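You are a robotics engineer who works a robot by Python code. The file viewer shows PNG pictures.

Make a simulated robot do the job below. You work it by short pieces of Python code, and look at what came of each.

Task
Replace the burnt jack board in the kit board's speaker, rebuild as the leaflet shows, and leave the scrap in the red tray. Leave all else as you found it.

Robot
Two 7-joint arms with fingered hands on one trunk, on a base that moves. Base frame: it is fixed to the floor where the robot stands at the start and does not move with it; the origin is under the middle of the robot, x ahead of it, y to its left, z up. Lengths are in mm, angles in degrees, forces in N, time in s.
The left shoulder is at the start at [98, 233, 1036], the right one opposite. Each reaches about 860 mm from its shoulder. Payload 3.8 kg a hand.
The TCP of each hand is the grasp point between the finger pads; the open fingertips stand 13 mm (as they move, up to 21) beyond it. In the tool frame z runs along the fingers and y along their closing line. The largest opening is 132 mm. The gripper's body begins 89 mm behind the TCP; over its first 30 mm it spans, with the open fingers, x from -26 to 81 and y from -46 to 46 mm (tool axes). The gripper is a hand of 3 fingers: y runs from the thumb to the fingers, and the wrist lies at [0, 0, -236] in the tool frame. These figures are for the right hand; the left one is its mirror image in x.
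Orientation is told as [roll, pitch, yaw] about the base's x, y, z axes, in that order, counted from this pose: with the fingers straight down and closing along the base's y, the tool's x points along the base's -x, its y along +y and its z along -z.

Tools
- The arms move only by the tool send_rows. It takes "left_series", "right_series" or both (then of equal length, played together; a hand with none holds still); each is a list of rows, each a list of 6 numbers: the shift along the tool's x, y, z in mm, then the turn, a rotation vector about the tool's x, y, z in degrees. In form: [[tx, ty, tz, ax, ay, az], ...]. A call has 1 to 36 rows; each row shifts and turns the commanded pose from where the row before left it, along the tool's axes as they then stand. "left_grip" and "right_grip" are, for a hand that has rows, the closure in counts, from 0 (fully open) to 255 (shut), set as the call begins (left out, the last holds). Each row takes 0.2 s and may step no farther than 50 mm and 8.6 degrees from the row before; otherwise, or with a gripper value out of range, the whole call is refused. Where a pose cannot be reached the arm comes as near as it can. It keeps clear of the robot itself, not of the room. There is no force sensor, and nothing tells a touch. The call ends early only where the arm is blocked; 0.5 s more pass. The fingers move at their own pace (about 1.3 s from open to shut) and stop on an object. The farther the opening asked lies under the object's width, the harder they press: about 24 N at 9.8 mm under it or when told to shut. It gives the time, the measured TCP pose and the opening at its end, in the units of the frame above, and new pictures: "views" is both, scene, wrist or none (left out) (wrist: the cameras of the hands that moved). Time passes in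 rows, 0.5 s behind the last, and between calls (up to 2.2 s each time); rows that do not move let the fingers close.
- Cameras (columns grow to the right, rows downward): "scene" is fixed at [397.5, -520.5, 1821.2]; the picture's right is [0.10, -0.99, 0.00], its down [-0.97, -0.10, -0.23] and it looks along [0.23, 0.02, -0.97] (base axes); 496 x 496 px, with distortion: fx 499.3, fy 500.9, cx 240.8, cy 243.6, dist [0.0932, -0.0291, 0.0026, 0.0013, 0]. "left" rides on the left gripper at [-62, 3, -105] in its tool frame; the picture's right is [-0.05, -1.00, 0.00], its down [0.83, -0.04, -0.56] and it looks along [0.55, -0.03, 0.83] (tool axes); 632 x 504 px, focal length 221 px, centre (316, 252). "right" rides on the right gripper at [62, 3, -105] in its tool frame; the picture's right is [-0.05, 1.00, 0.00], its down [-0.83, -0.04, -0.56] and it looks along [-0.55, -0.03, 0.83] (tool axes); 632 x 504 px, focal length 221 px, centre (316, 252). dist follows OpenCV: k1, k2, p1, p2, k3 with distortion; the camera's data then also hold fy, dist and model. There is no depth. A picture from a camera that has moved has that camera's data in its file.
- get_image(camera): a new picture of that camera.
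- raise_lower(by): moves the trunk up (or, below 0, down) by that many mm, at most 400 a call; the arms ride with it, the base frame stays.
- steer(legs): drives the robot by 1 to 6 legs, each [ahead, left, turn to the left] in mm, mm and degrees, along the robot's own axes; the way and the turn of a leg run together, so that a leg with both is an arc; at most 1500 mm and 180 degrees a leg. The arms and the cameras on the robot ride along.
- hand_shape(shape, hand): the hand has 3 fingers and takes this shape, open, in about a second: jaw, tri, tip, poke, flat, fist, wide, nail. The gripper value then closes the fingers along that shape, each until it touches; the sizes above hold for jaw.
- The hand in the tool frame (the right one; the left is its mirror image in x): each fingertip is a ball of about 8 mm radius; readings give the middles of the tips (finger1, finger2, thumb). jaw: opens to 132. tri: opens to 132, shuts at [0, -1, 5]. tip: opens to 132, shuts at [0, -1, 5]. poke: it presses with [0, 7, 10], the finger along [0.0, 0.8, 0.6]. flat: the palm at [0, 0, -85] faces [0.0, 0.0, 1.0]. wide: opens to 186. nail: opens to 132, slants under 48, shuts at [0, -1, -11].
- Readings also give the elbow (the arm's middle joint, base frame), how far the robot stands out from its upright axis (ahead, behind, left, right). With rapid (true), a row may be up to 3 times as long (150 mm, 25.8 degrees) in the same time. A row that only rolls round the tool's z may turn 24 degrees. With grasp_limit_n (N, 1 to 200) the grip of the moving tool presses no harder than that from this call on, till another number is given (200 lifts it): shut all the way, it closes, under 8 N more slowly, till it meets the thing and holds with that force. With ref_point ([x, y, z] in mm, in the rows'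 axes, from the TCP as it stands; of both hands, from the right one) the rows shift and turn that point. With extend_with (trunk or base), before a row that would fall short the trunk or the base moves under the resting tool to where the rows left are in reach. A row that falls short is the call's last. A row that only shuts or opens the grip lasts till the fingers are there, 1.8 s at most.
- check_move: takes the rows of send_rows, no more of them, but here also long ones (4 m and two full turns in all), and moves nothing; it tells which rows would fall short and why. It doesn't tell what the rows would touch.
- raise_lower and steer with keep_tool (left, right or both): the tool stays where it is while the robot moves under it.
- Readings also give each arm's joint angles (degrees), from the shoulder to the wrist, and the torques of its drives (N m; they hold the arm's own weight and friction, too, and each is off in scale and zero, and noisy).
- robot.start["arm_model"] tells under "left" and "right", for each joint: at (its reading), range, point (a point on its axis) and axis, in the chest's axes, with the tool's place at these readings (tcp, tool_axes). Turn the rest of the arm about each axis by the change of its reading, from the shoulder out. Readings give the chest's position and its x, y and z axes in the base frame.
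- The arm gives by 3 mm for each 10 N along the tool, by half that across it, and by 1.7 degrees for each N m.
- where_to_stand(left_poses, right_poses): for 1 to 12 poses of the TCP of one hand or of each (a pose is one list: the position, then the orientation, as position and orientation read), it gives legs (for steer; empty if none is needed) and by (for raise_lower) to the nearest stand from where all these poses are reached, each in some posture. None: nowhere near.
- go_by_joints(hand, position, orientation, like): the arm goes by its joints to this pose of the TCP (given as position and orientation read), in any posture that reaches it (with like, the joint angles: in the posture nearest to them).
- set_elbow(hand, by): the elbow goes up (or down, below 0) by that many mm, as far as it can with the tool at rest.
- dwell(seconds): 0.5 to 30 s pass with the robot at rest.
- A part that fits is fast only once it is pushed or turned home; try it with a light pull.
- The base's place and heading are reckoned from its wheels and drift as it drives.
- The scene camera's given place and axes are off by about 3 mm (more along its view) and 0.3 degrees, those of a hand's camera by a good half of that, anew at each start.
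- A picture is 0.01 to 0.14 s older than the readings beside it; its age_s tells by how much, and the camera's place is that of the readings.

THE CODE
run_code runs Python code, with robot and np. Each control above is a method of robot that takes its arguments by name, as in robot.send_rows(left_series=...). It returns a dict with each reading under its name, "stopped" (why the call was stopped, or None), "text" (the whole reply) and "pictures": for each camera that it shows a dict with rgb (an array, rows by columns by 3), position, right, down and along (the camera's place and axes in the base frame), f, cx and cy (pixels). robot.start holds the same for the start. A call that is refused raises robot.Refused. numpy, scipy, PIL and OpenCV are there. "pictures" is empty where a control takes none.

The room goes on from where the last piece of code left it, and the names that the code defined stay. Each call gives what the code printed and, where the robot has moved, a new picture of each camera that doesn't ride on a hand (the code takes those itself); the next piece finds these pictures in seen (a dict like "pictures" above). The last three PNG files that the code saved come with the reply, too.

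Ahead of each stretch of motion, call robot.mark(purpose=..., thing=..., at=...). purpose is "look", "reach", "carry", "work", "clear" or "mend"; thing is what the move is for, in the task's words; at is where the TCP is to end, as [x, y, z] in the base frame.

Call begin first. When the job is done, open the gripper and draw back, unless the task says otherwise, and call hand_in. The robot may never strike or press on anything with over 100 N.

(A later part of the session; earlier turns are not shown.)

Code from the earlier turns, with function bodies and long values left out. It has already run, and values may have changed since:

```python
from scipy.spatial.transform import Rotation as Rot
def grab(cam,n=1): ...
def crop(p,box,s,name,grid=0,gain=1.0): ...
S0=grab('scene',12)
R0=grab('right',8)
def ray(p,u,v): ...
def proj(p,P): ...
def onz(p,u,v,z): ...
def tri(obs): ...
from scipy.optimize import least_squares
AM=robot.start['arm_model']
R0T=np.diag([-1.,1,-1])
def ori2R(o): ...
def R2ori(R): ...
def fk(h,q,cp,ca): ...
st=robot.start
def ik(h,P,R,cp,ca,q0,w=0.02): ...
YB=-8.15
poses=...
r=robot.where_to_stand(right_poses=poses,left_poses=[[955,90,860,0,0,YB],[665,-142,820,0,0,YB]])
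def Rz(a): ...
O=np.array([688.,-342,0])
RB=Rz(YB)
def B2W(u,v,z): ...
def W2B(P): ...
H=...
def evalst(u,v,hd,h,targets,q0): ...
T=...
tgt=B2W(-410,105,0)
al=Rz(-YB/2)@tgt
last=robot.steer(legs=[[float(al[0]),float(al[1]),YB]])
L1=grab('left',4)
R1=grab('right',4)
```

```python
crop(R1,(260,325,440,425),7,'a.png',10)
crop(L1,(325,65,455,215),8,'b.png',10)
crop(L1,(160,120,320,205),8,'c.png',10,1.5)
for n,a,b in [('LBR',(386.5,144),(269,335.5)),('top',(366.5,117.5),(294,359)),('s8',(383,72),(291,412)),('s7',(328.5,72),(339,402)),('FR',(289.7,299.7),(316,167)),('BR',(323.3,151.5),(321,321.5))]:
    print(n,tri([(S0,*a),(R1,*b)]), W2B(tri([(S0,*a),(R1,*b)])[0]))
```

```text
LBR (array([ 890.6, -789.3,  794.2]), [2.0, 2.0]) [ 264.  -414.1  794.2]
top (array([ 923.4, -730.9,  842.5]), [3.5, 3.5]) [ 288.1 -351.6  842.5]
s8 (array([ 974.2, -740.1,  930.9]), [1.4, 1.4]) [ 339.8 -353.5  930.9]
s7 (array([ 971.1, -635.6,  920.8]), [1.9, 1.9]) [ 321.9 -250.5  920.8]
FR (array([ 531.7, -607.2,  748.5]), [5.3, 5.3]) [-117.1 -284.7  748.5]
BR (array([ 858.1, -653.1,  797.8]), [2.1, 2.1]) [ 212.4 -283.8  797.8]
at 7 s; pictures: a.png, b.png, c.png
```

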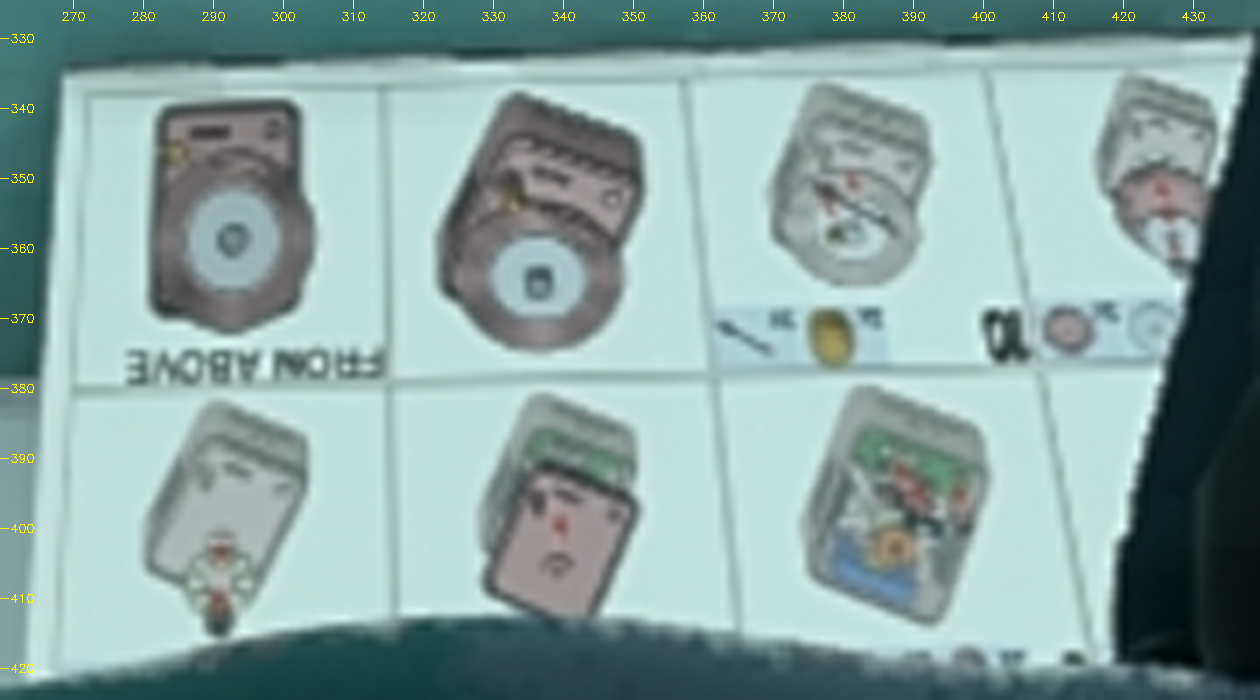

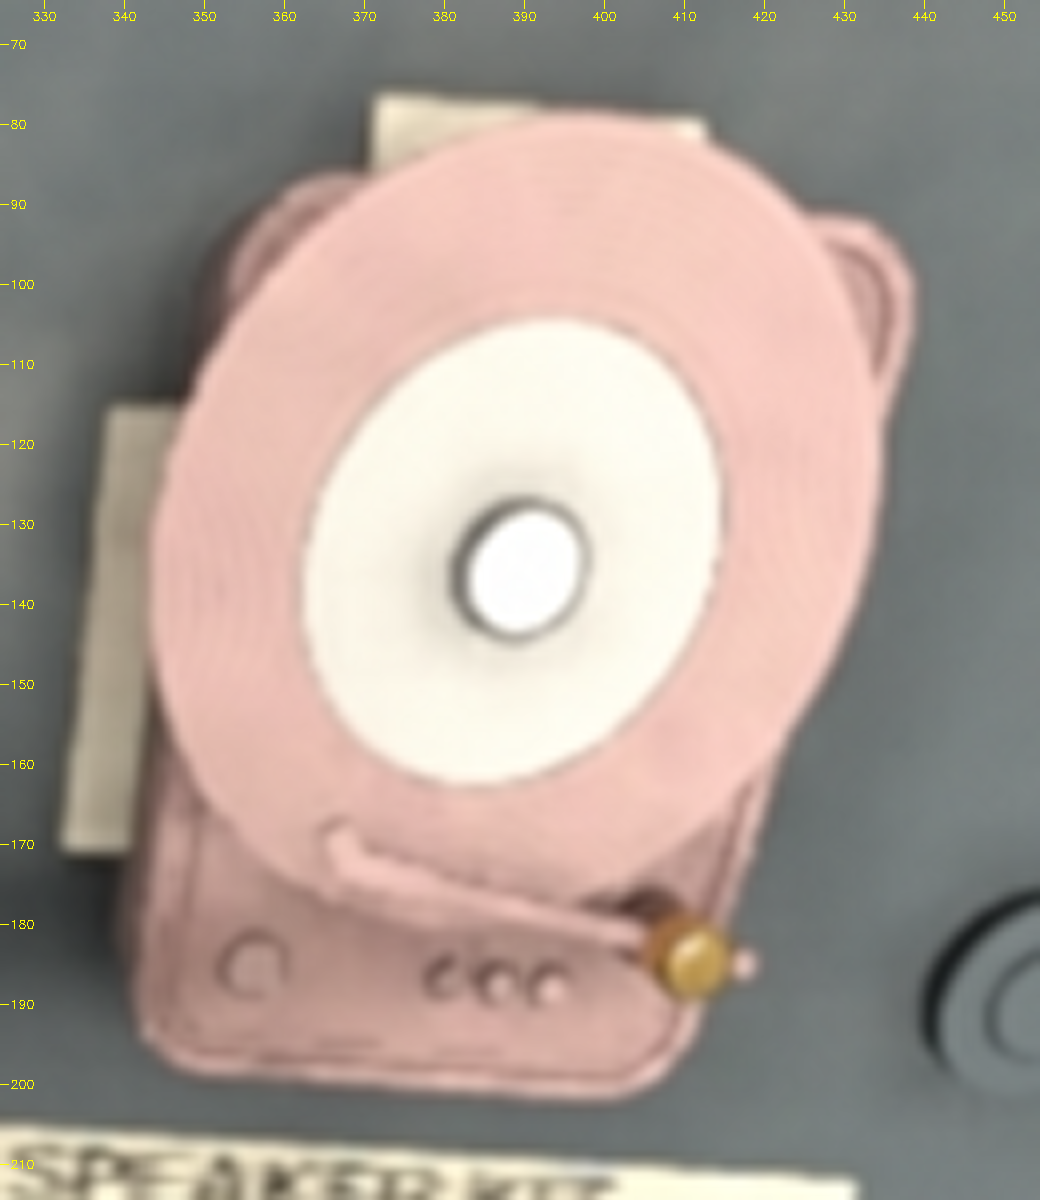

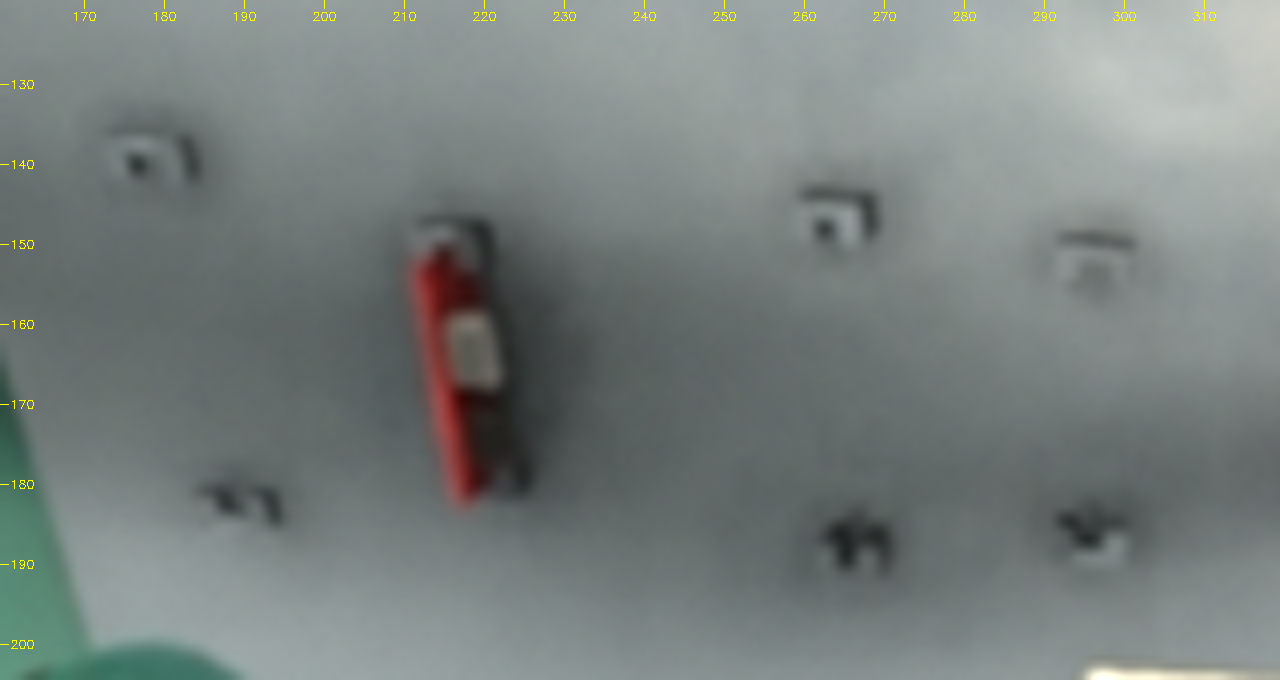

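```python
from scipy.spatial.transform import Slerp
def meas(h,r=None):
    r=r or last; return np.array(r[h+'_position'],float),ori2R(r[h+'_orientation'])
CMD={h:meas(h) for h in ('left','right')}
def RT(yaw=0,pitch=0,roll=0):
    # board-frame yaw, then lean about board v (pitch>0: fingers point forward) and board u (roll>0: fingers point left)
    return RB@Rot.from_euler('x',roll,degrees=True).as_matrix()@Rot.from_euler('y',-pitch,degrees=True).as_matrix()@Rz(yaw)@R0T
def blend(a,b,t):
    return (a[0]*(1-t)+b[0]*t, a[1]@Rot.from_rotvec(Rot.from_matrix(a[1].T@b[1]).as_rotvec()*t).as_matrix())
def dist(a,b): return np.linalg.norm(a[0]-b[0]),np.degrees(np.linalg.norm(Rot.from_matrix(a[1].T@b[1]).as_rotvec()))
def plan(h,wps,v=40,w=7.5,rad=20,n=None,start=None,ease=True):
    pts=[start or CMD[h]]+[(np.array(p,float),R) for p,R in wps]
    dense=[pts[0]]
    for i in range(1,len(pts)):
        a,b=pts[i-1],pts[i]
        if i<len(pts)-1 and rad>0:
            c=pts[i+1]
            ta=min(0.5,rad/max(dist(a,b)[0],1e-6)); tc=min(0.5,rad/max(dist(b,c)[0],1e-6))
            p0=blend(b,a,ta); p2=blend(b,c,tc); s=dense[-1]
            dense+=[blend(s,p0,t) for t in np.linspace(0,1,21)[1:]]
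            dense+=[blend(blend(p0,b,t),blend(b,p2,t),t) for t in np.linspace(0,1,13)[1:]]
        else:
            s=dense[-1]; dense+=[blend(s,b,t) for t in np.linspace(0,1,21)[1:]]
    cost=[0]
    for a,b in zip(dense[:-1],dense[1:]):
        d,an=dist(a,b); cost.append(cost[-1]+max(d/v,an/w)+1e-9)
    T=cost[-1]
    if n is None: n=int(np.ceil(T+(1.4 if ease and T>1.5 else 0)))
    n=max(n,1)
    wts=np.ones(n)
    if ease and n>=4: wts[0]=0.55; wts[-1]=0.3; wts[-2]=0.75
    S=np.cumsum(wts)/wts.sum()*T
    out=[]
    for s in S:
        i=min(max(np.searchsorted(cost,s),1),len(cost)-1)
        out.append(blend(dense[i-1],dense[i],np.clip((s-cost[i-1])/(cost[i]-cost[i-1]),0,1)))
    out[-1]=pts[-1]
    return out
def torows(h,poses,start=None):
    P,R=start or CMD[h]; rows=[]
    for p,r in poses:
        rows.append([float(x) for x in np.r_[R.T@(p-P),np.degrees(Rot.from_matrix(R.T@r).as_rotvec())]]); P,R=p,r
    return rows
LOG=[]
def show(r,hs=('left','right')):
    for h in hs:
        P,R=meas(h,r); e=RB.T@(P-CMD[h][0]); ea=RB.T@np.degrees(Rot.from_matrix(R@CMD[h][1].T).as_rotvec())
        print(h,'B',W2B(P),'err',e,ea,'open',r[h+'_opening'],'q',r[h+'_joint angles'],'elbow',W2B(r[h+'_elbow']))
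    if r['stopped']: print('STOPPED',r['stopped'])
def send(left=None,right=None,lg=None,rg=None,quiet=False,**kw):
    global last
    ps={h:list(p) for h,p in (('left',left),('right',right)) if p is not None}
    n=max(len(p) for p in ps.values())
    for h in ps: ps[h]+= [ps[h][-1]]*(n-len(ps[h]))
    for k in range(0,n,36):
        a={h+'_series':torows(h,p[k:k+36]) for h,p in ps.items()}
        if lg is not None: a['left_grip']=int(lg)
        if rg is not None: a['right_grip']=int(rg)
        last=robot.send_rows(**a,**kw)
        for h,p in ps.items(): CMD[h]=p[k:k+36][-1]
        LOG.append((last,dict(CMD)))
        if last['stopped']:
            print(last['text'])
            for h in ps: CMD[h]=meas(h)
            break
    if not quiet: show(last,ps.keys())
    return last
def check(left=None,right=None):
    a={}
    ps={h:list(p) for h,p in (('left',left),('right',right)) if p is not None}
    n=max(len(p) for p in ps.values())
    for h in ps: ps[h]+= [ps[h][-1]]*(n-len(ps[h]))
    print(n,robot.check_move(**{h+'_series':torows(h,p[:36]) for h,p in ps.items()})['text'])
def mark(pu,th,P): robot.mark(purpose=pu,thing=th,at=[round(float(x),1) for x in P])
def fakecam(h,P,R):
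    s=1 if h=='right' else -1
    def nz(v): v=np.array(v,float); return v/np.linalg.norm(v)
    c=CT[h]
    return dict(position=P+R@c[0],right=R@c[1],down=R@c[2],along=R@c[3],f=220.7,cx=316,cy=252)
CT={}
for h,p in (('left',L1),('right',R1)):
    P,R=meas(h); CT[h]=[R.T@(p['position']-P)]+[R.T@p[k] for k in ('right','down','along')]
    print(h,[np.round(c,3).tolist() for c in CT[h]])
Pl=B2W(322,-215,1062); Rl=RT(0,47)
fc=fakecam('right',Pl,Rl); print(W2B(fc['position']))
for row in range(3):
    s=8+104*(2.5-row)
    print([proj(fc,B2W(264+0.45*s,-45-104*k,794+0.893*s))[0].round().tolist() for k in range(4)])
pr=plan('right',[(Pl,Rl)]); check(right=pr)
pl=plan('left',[(B2W(-20,190,920),RT(90,0,-25))]); check(left=pl)
```

```text
left [[-60.757, 2.458, -105.104], [-0.05, -0.999, 0.001], [0.831, -0.042, -0.554], [0.554, -0.027, 0.832]]
right [[63.646, 3.169, -106.195], [-0.052, 0.999, -0.002], [-0.83, -0.044, -0.555], [-0.555, -0.028, 0.832]]
[ 200.9 -211.8 1087.9]
[[519.0, 214.0], [394.0, 220.0], [273.0, 226.0], [156.0, 232.0]]
[[553.0, 65.0], [403.0, 75.0], [258.0, 84.0], [118.0, 93.0]]
[[604.0, -161.0], [415.0, -143.0], [235.0, -126.0], [62.0, -110.0]]
14 every row is in reach
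right fingertips at the last pose, as now bent (base frame): [[982.0, -528.0, 1051.0], [998.0, -530.0, 1069.0], [968.0, -676.0, 1060.0]]
14 every row is in reach
left fingertips at the last pose, as now bent (base frame): [[623.0, -132.0, 911.0], [619.0, -153.0, 921.0], [769.0, -164.0, 917.0]]
at 7 s; pictures: scene
```

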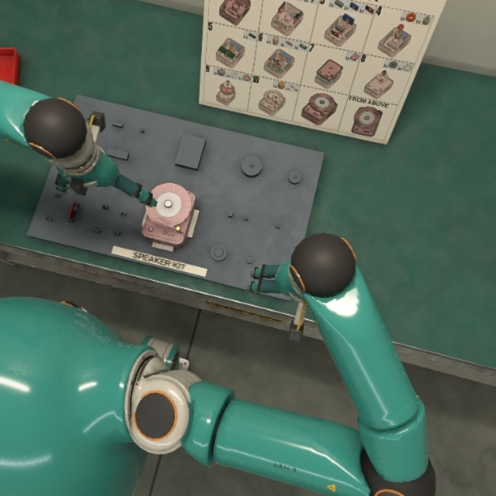

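```python
mark('look','leaflet',Pl)
send(left=pl,right=pr)
R2=grab('right',6); L2=grab('left',6)
crop(R2['rgb'][::-1,::-1],(0,150,632,504),2.5,'r.png'); crop(L2,(0,0,632,504),2,'l.png')
for h,p in (('left',L2),('right',R2)):
    P,R=meas(h); print(h,[np.round(c,3).tolist() for c in [R.T@(p['position']-P)]+[R.T@p[k] for k in ('right','down','along')]])
```

```text
left B [-21.5 190.2 922.1] err [-1.5  0.2  2.1] [ 0.1 -0.  -0. ] open 131.9 q [118.7, 77.3, -64.7, 127.7, -67.2, 70.3, 78.1] elbow [-105.8  575.7 1099.2]
right B [ 320.8 -217.8 1063.7] err [-1.2 -2.8  1.7] [ 0.   0.1 -0. ] open 132.0 q [-47.8, 143.1, 101.3, 65.6, -98.4, 64.5, 117.8] elbow [-122.9 -316.5 1134.1]
left [[-61.769, 3.289, -102.649], [-0.052, -0.999, -0.002], [0.83, -0.042, -0.557], [0.556, -0.031, 0.831]]
right [[60.865, 4.706, -105.728], [-0.052, 0.999, 0.0], [-0.831, -0.043, -0.554], [-0.553, -0.029, 0.832]]
at 10 s; pictures: scene, r.png, l.png
```

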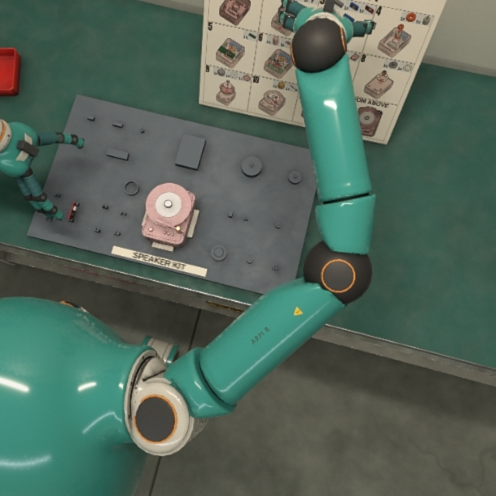

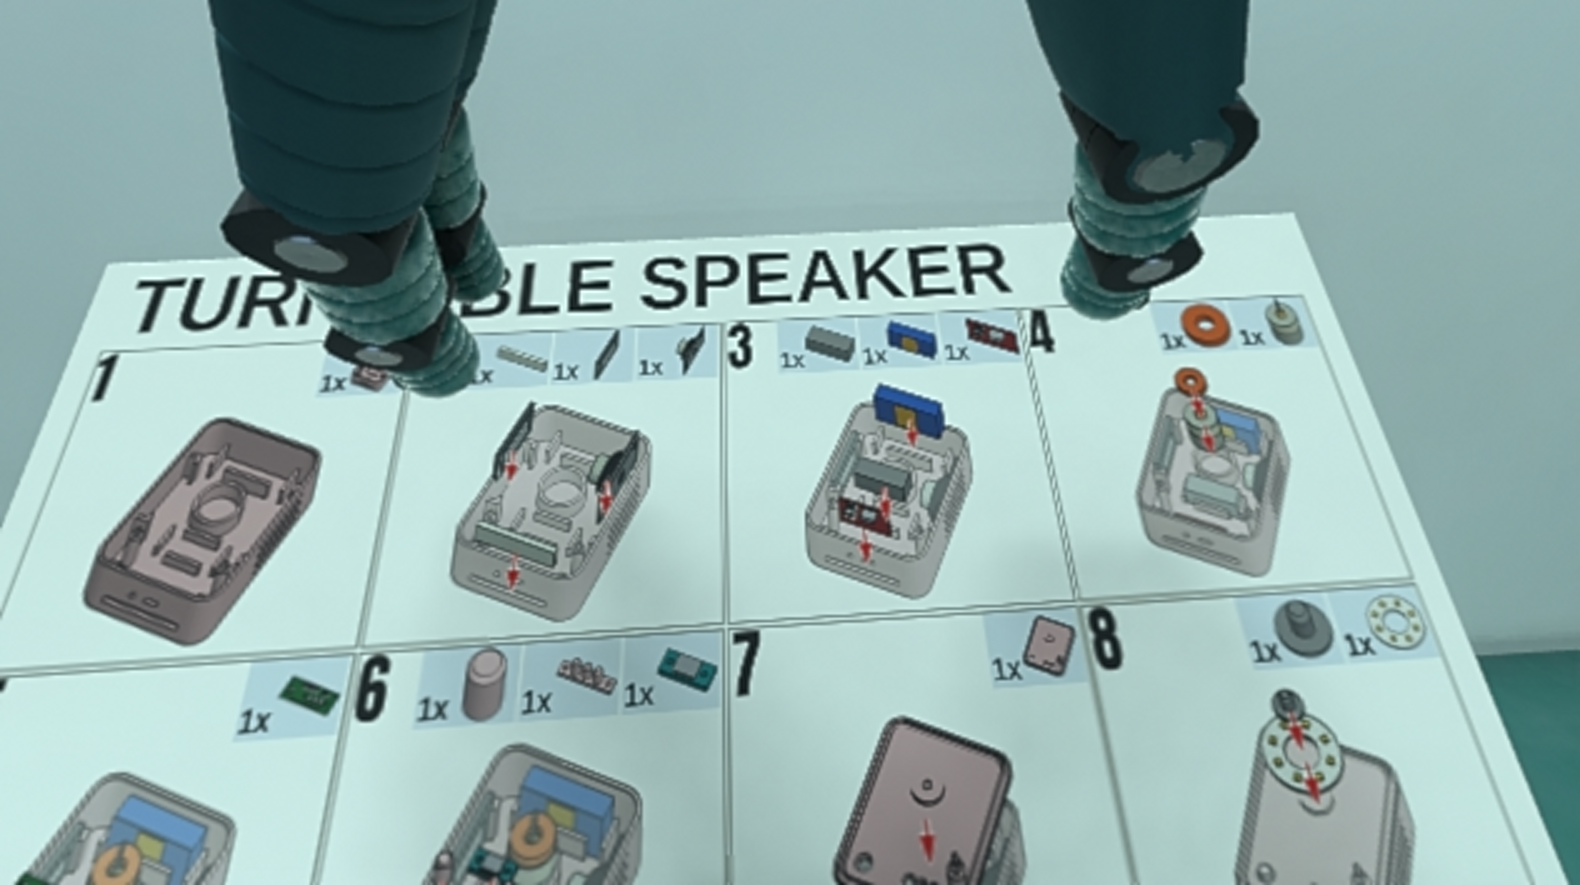

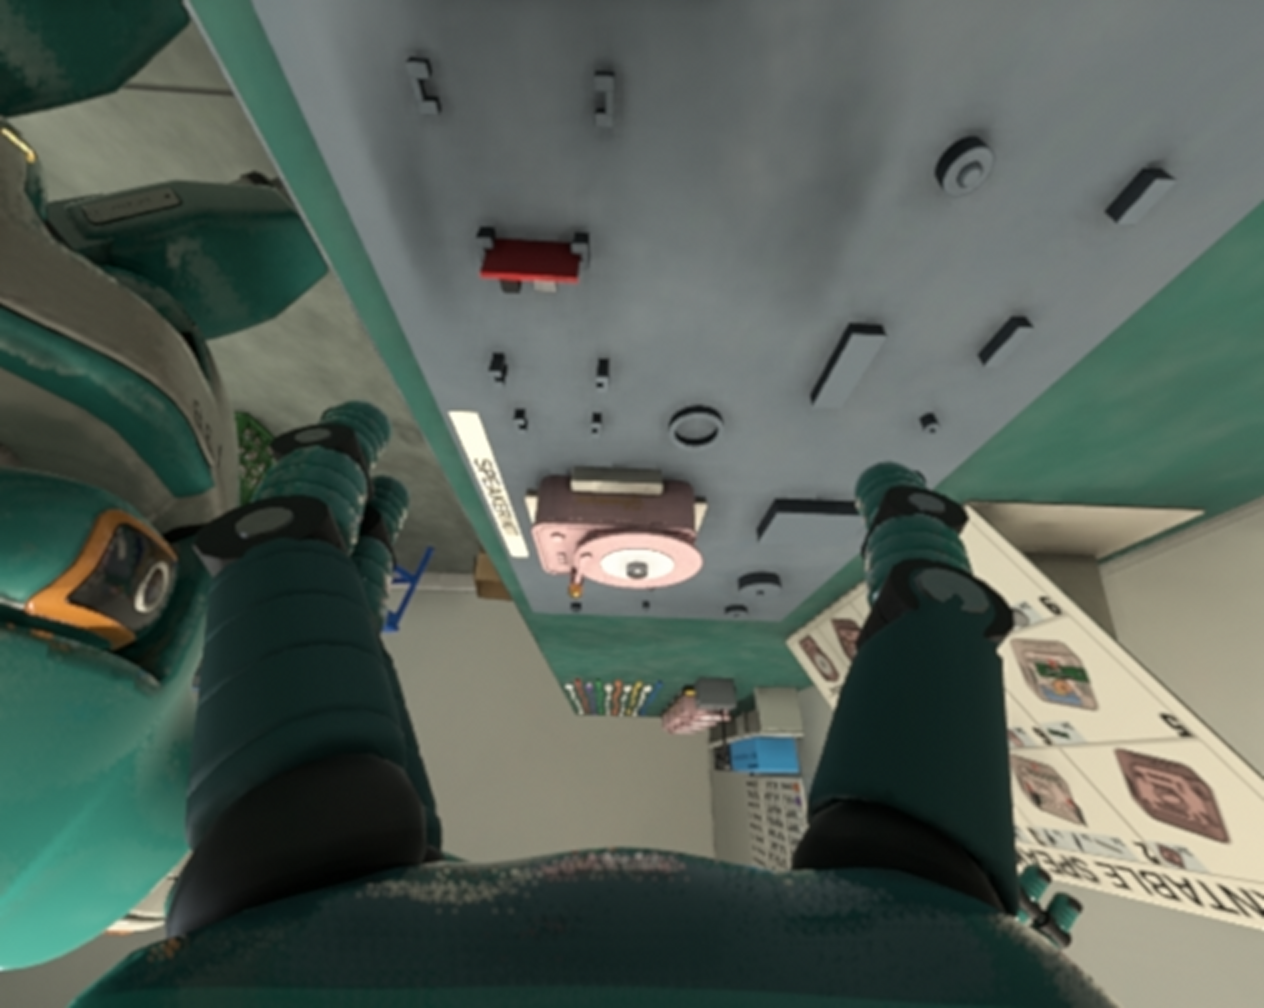

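```python
R2=grab('right',10)
F=R2['rgb'][::-1,::-1]
crop(F,(290,270,425,400),9,'a.png'); crop(F,(20,285,290,415),5.5,'b.png'); crop(F,(150,385,590,504),3.5,'c.png')
print(np.round(W2B(R2['position']),2), np.round(W2B(grab('right')['position']),2), np.round(W2B(grab('right')['position']),2))
```

```text
[ 202.  -213.  1091.5] [ 202.  -213.  1091.5] [ 202.  -213.  1091.5]
at 10 s; pictures: a.png, b.png, c.png
```

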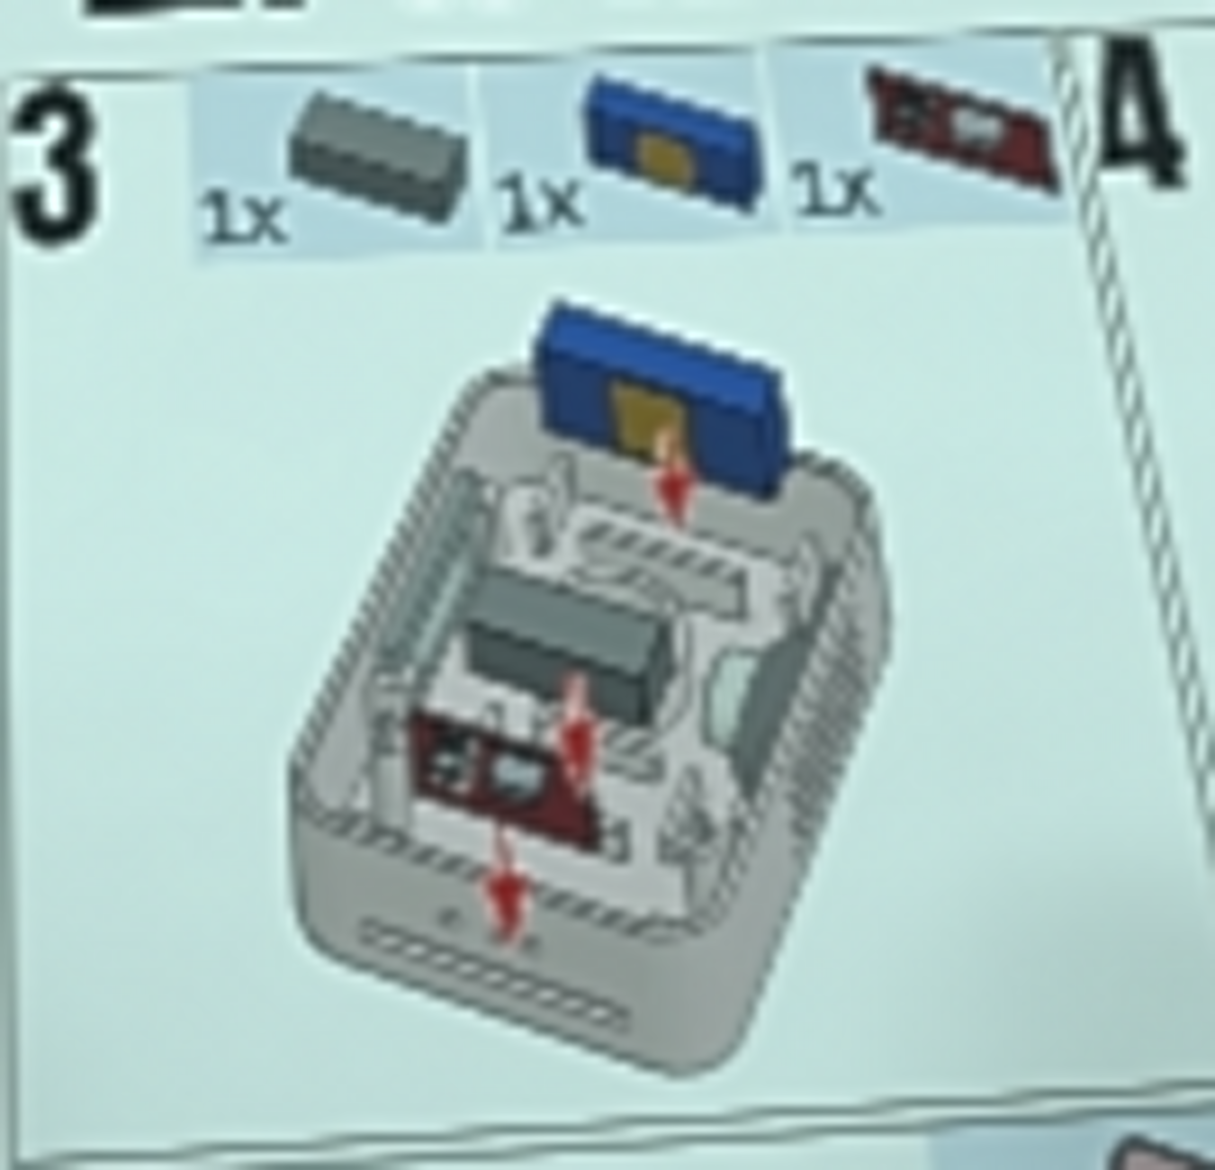

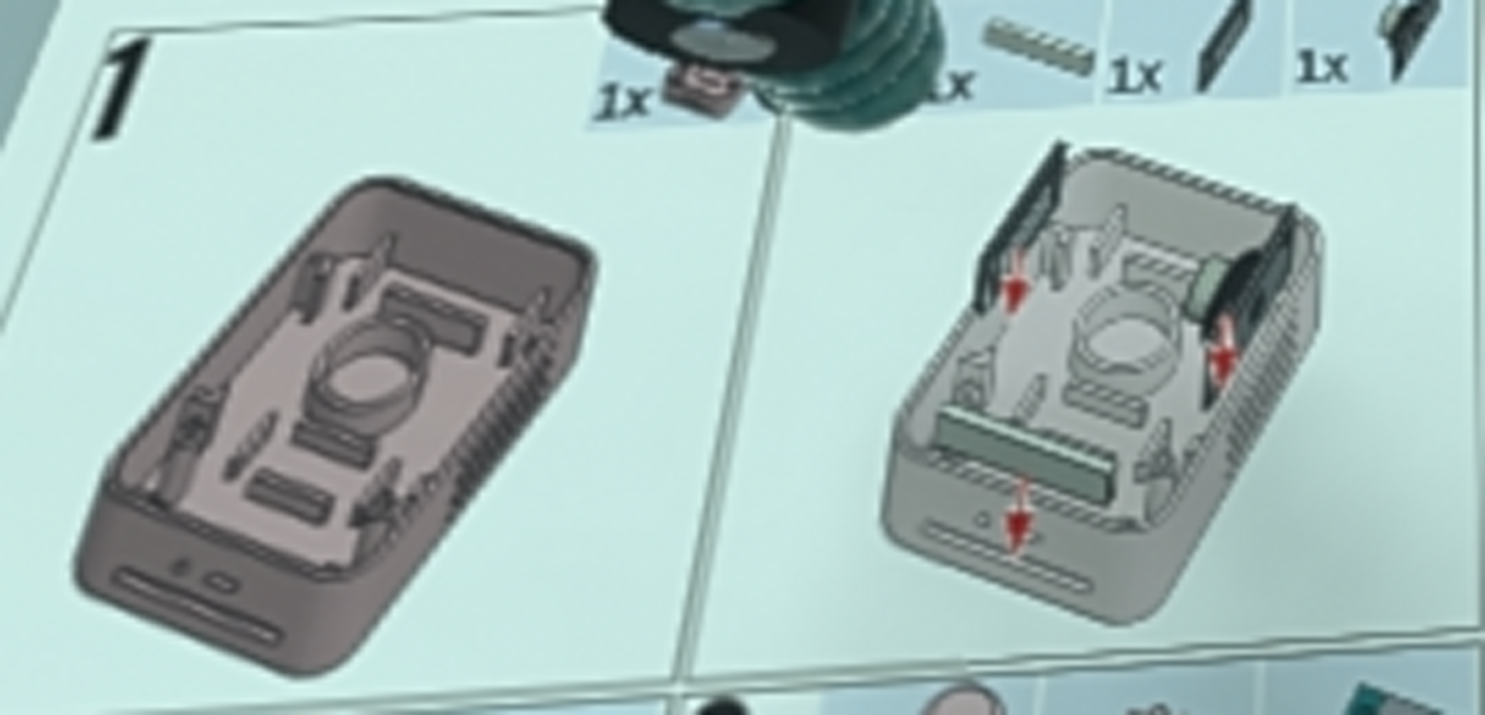

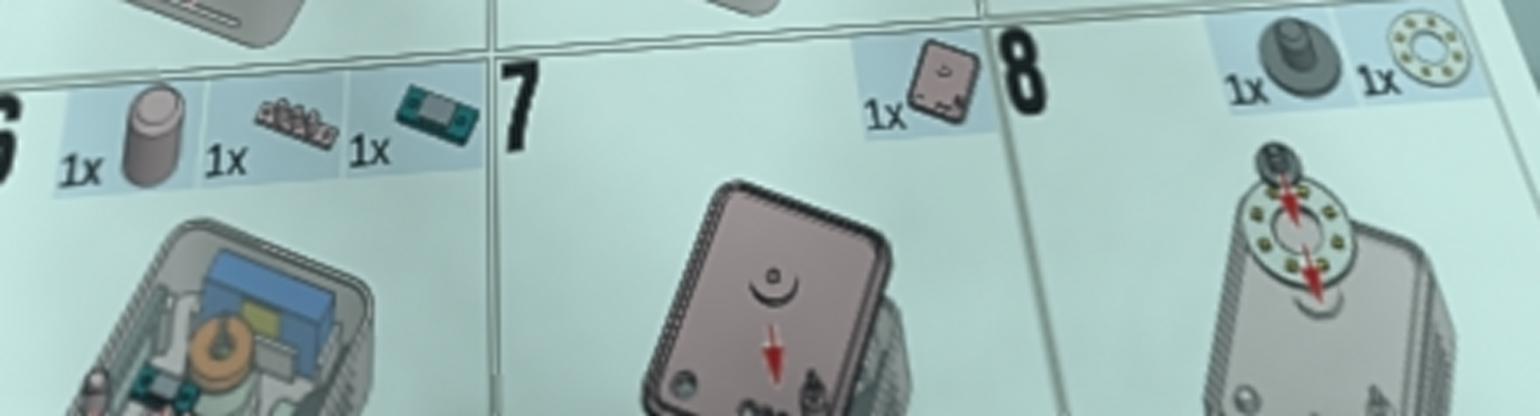

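```python
Pl=B2W(278,-180,985)
mark('look','leaflet',Pl)
send(right=plan('right',[(Pl,RT(0,45))]))
R3=grab('right',10); F=R3['rgb'][::-1,::-1]
crop(F,(0,200,632,504),2.5,'r.png')
```

```text
right B [ 276.1 -180.9  985.4] err [-1.9 -0.9  0.4] [-0.1 -0.2 -0.3] open 132.0 q [-47.5, 136.6, 90.6, 87.7, -103.8, 58.9, 137.2] elbow [-139.4 -343.6 1125.7]
at 11 s; pictures: scene, r.png
```

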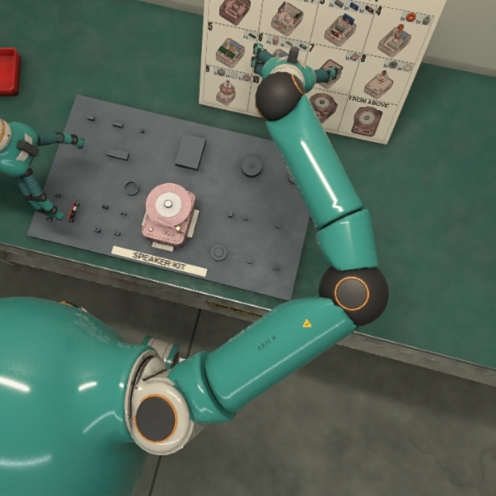

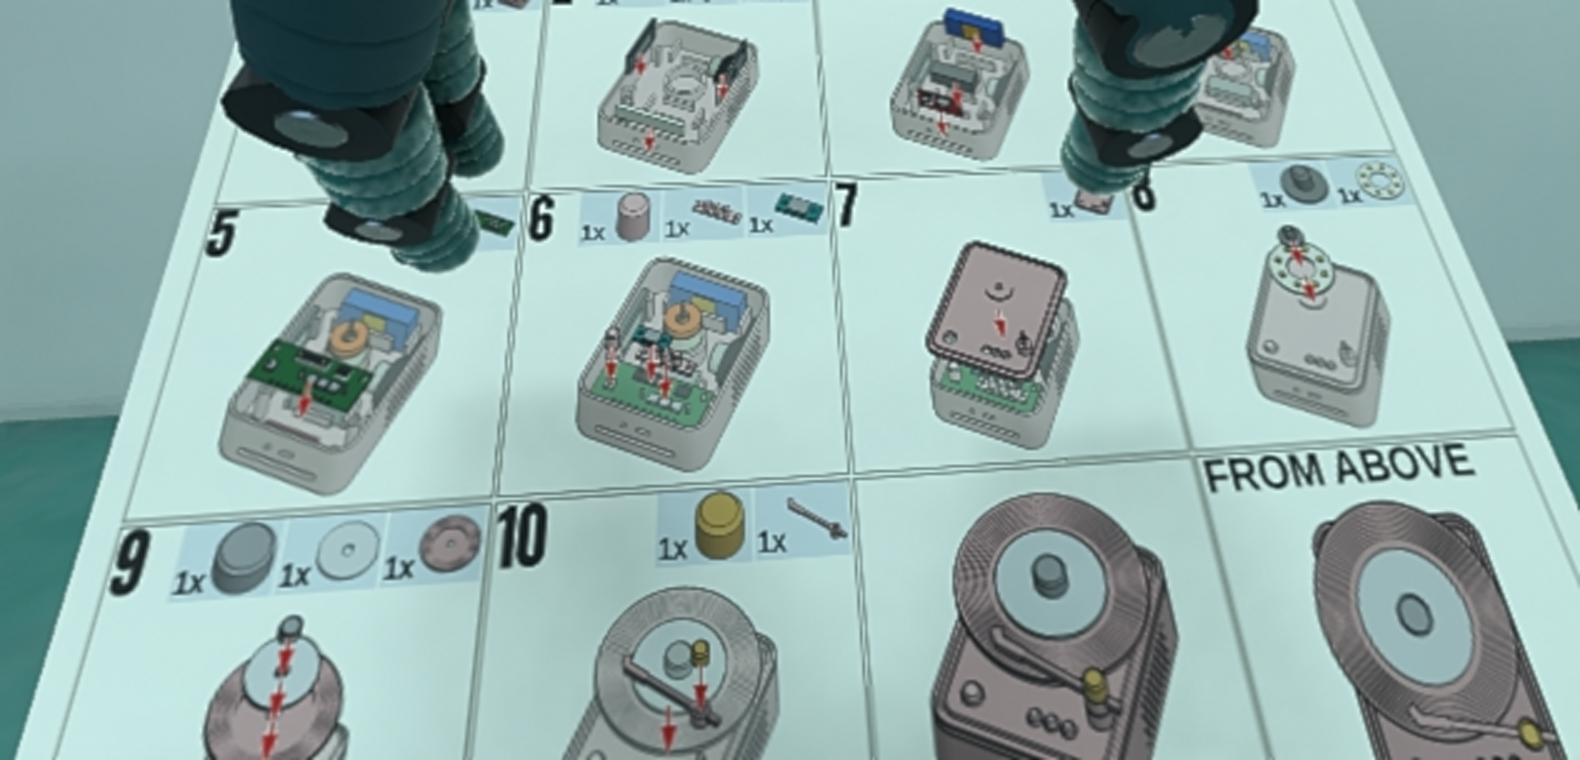

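```python
crop(F,(80,265,335,405),6,'a.png'); crop(F,(335,255,600,390),6,'b.png'); crop(F,(200,385,500,504),5,'c.png')
```

```text
at 11 s; pictures: a.png, b.png, c.png
```

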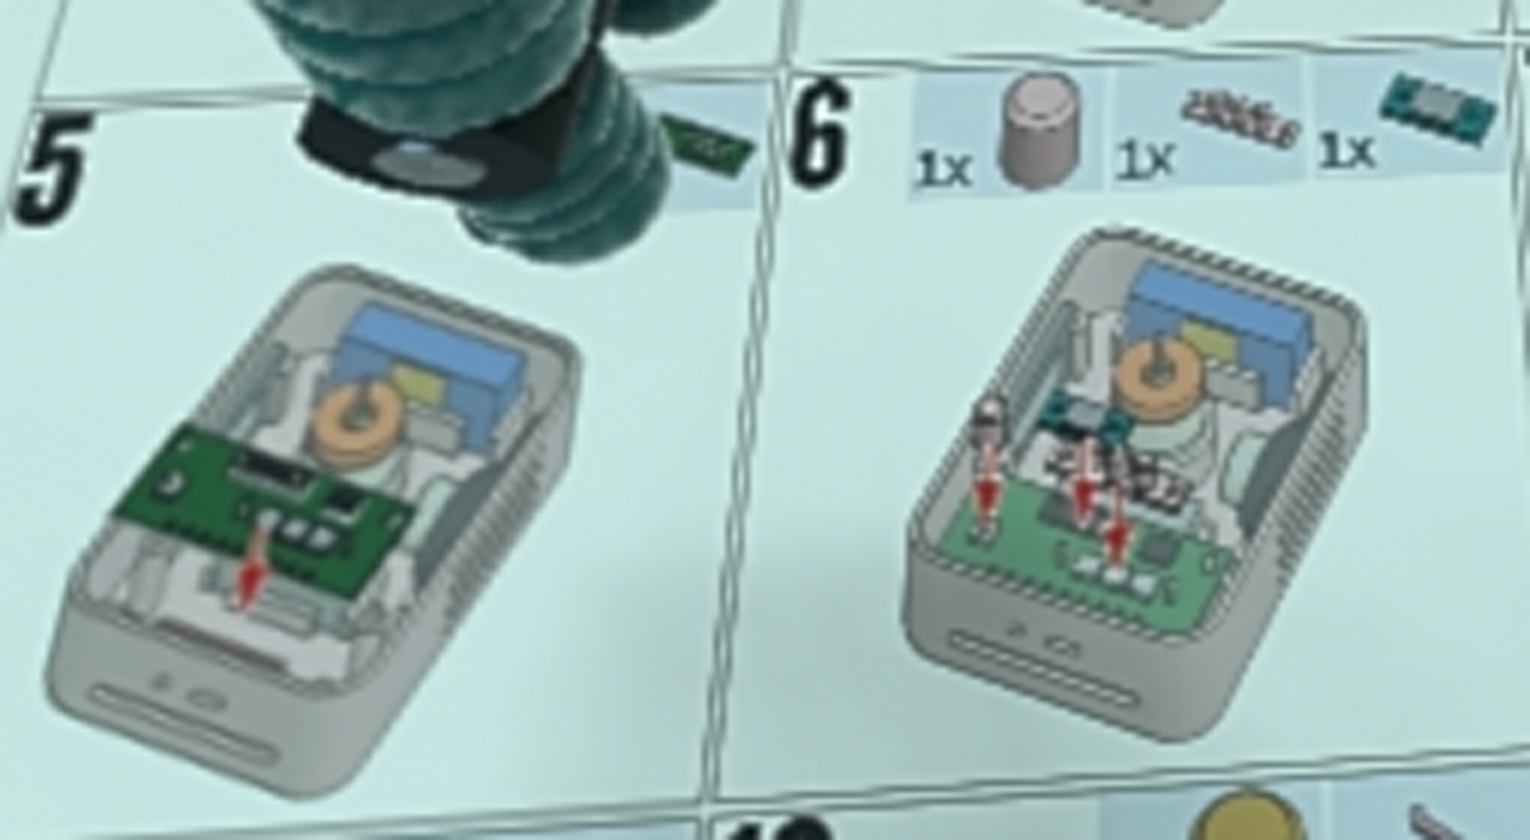

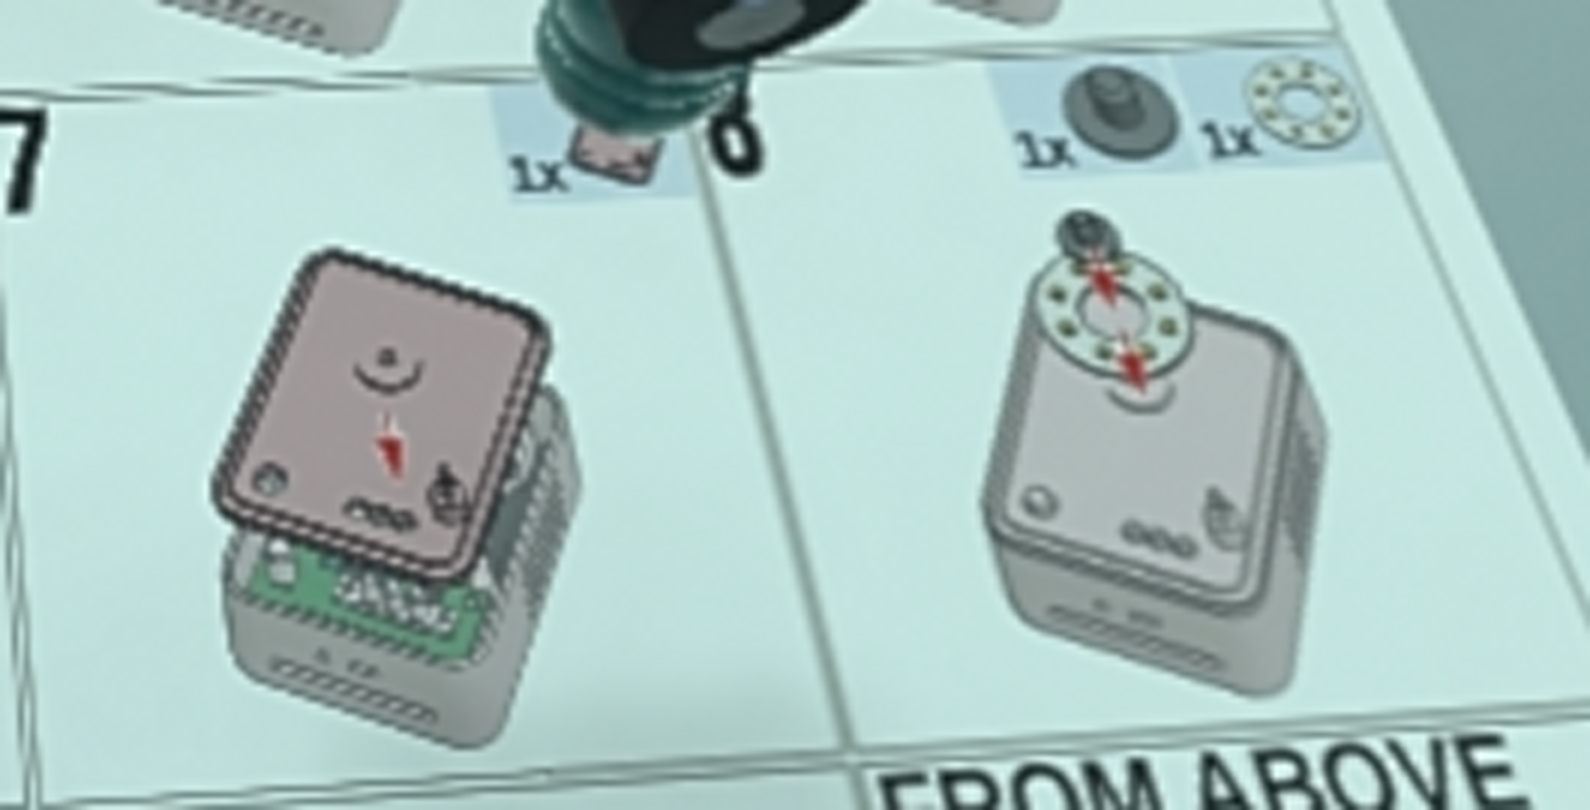

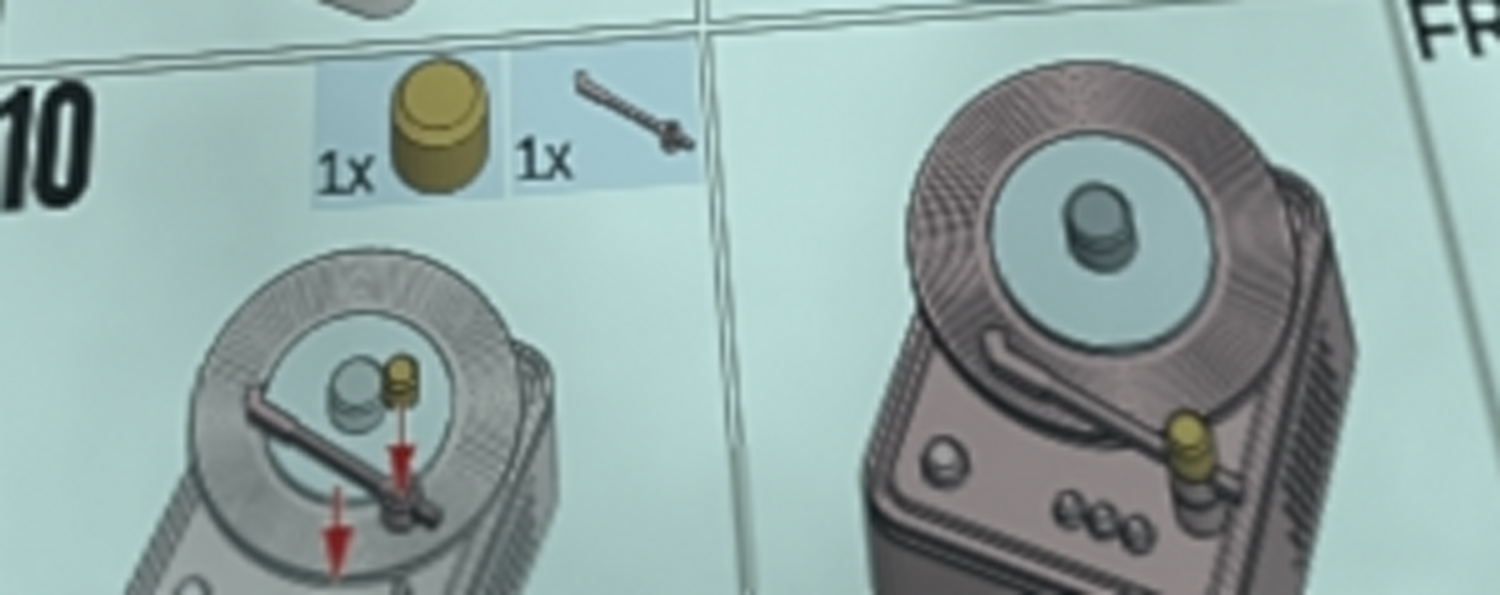

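```python
for n,a,b,c in [('gold',(177.5,227.5),(411,184.5),(287.5,296.5)),('cap',(167.5,203),(390.3,135.7),(318.7,286))]:
    X,e=tri([(S0,*a),(L1,*b),(L2,*c)]); print(n,W2B(X),e); X,e=tri([(L1,*b),(L2,*c)]); print(n,W2B(X),e)
Pg=B2W(-44,-33,905)
mark('reach','gold cap of the tonearm',Pg)
last=robot.hand_shape(shape='tri',hand='right'); print(last['right_fingertips'],last['right_opening'])
pr=plan('right',[(B2W(60,-90,965),RT(55,12)),(Pg,RT(90))],rad=60)
check(right=pr)
send(right=pr,rg=190); print(last['right_fingertips'])
R4=grab('right',6); L4=grab('left',6)
crop(R4,(0,0,632,504),2,'r.png',20); crop(L4,(220,200,420,360),6,'l.png',10)
```

```text
gold [-52.8 -34.1 874.5] [6.5, 4.2, 2.4]
gold [-55.6 -31.7 874.6] [0.7, 0.7]
cap [ -7.8  -1.1 869.3] [6.1, 4.3, 2.0]
cap [-10.7   1.1 869.4] [1.0, 1.0]
[[11.6, 73.6, 4.6], [-11.5, 73.9, 4.4], [-0.2, -75.4, 3.6]] 132.0
15 every row is in reach
right fingertips at the last pose, as now bent (base frame): [[565.0, -370.0, 900.0], [568.0, -346.0, 900.0], [714.0, -380.0, 902.0]]
right B [-43.5 -33.2 906.2] err [ 0.5 -0.2  1.2] [-0.  -0.3 -0. ] open 32.8 q [-43.1, 141.2, 96.9, 122.8, -67.5, 87.5, 79.4] elbow [-126.6 -315.4 1147.3]
[[12.4, 25.1, 4.5], [-11.1, 25.1, 4.7], [0.4, -25.8, 3.5]]
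at 16 s; pictures: scene, r.png, l.png
```

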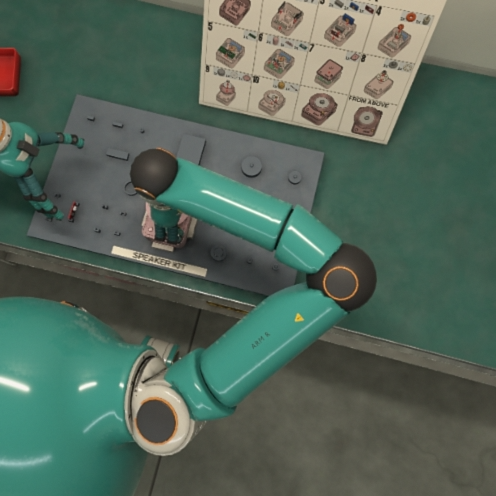

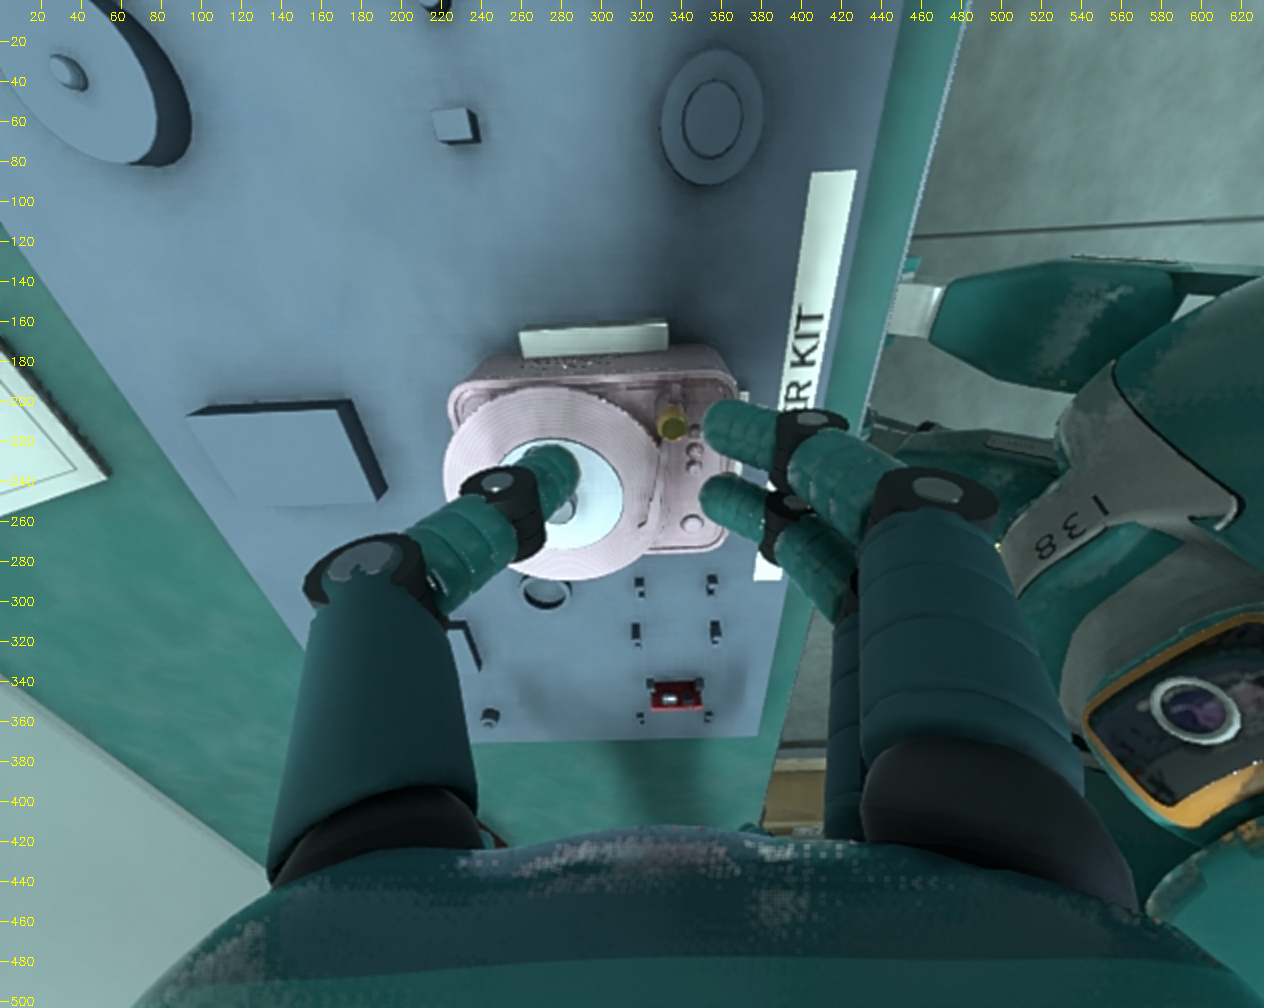

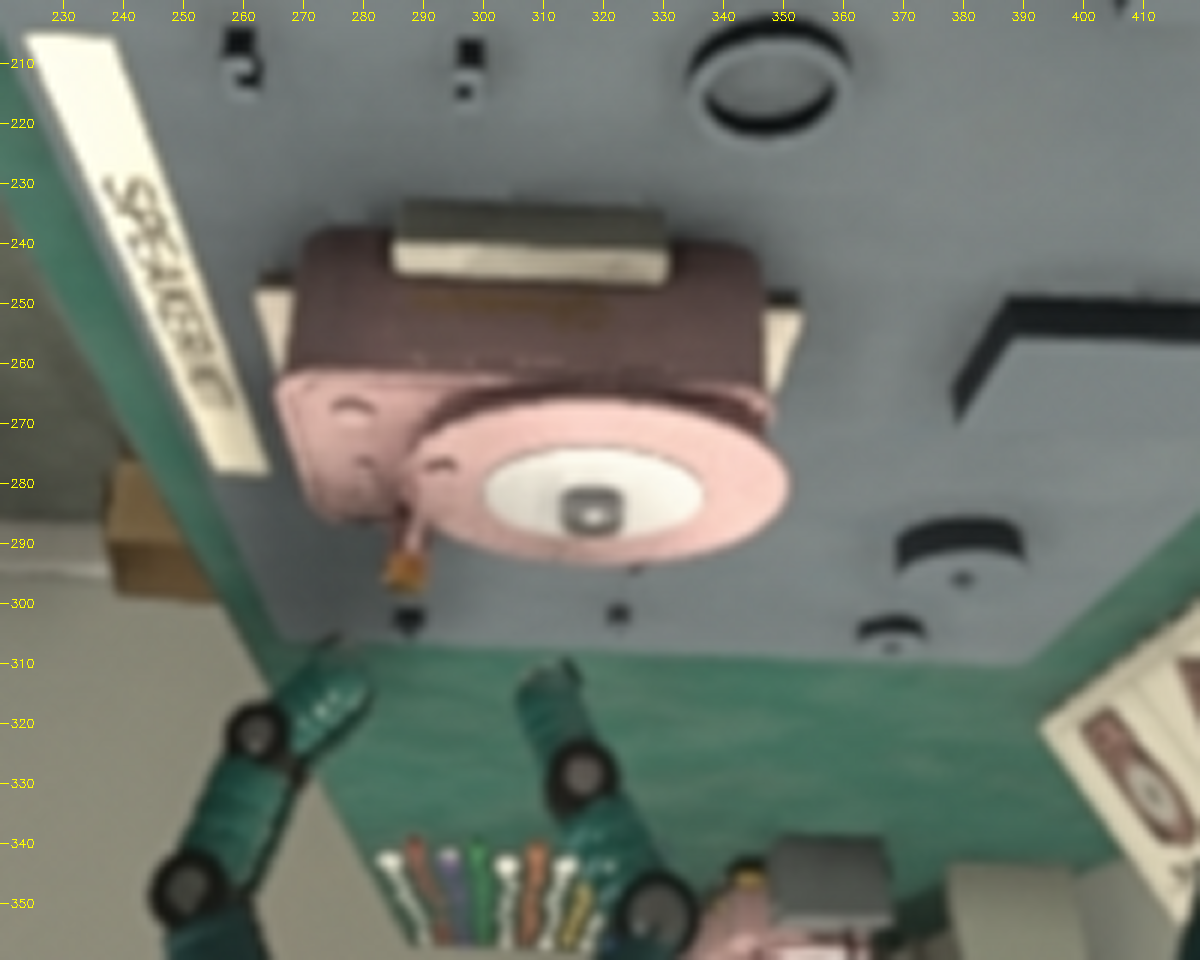

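```python
R4=grab('right',12)
crop(R4,(210,150,390,300),8,'r.png',10)
crop(R4,(310,180,370,275),14,'a.png',5)
crop(R4,(300,280,380,370),10,'b.png',5,1.3)
```

```text
at 16 s; pictures: r.png, a.png, b.png
```

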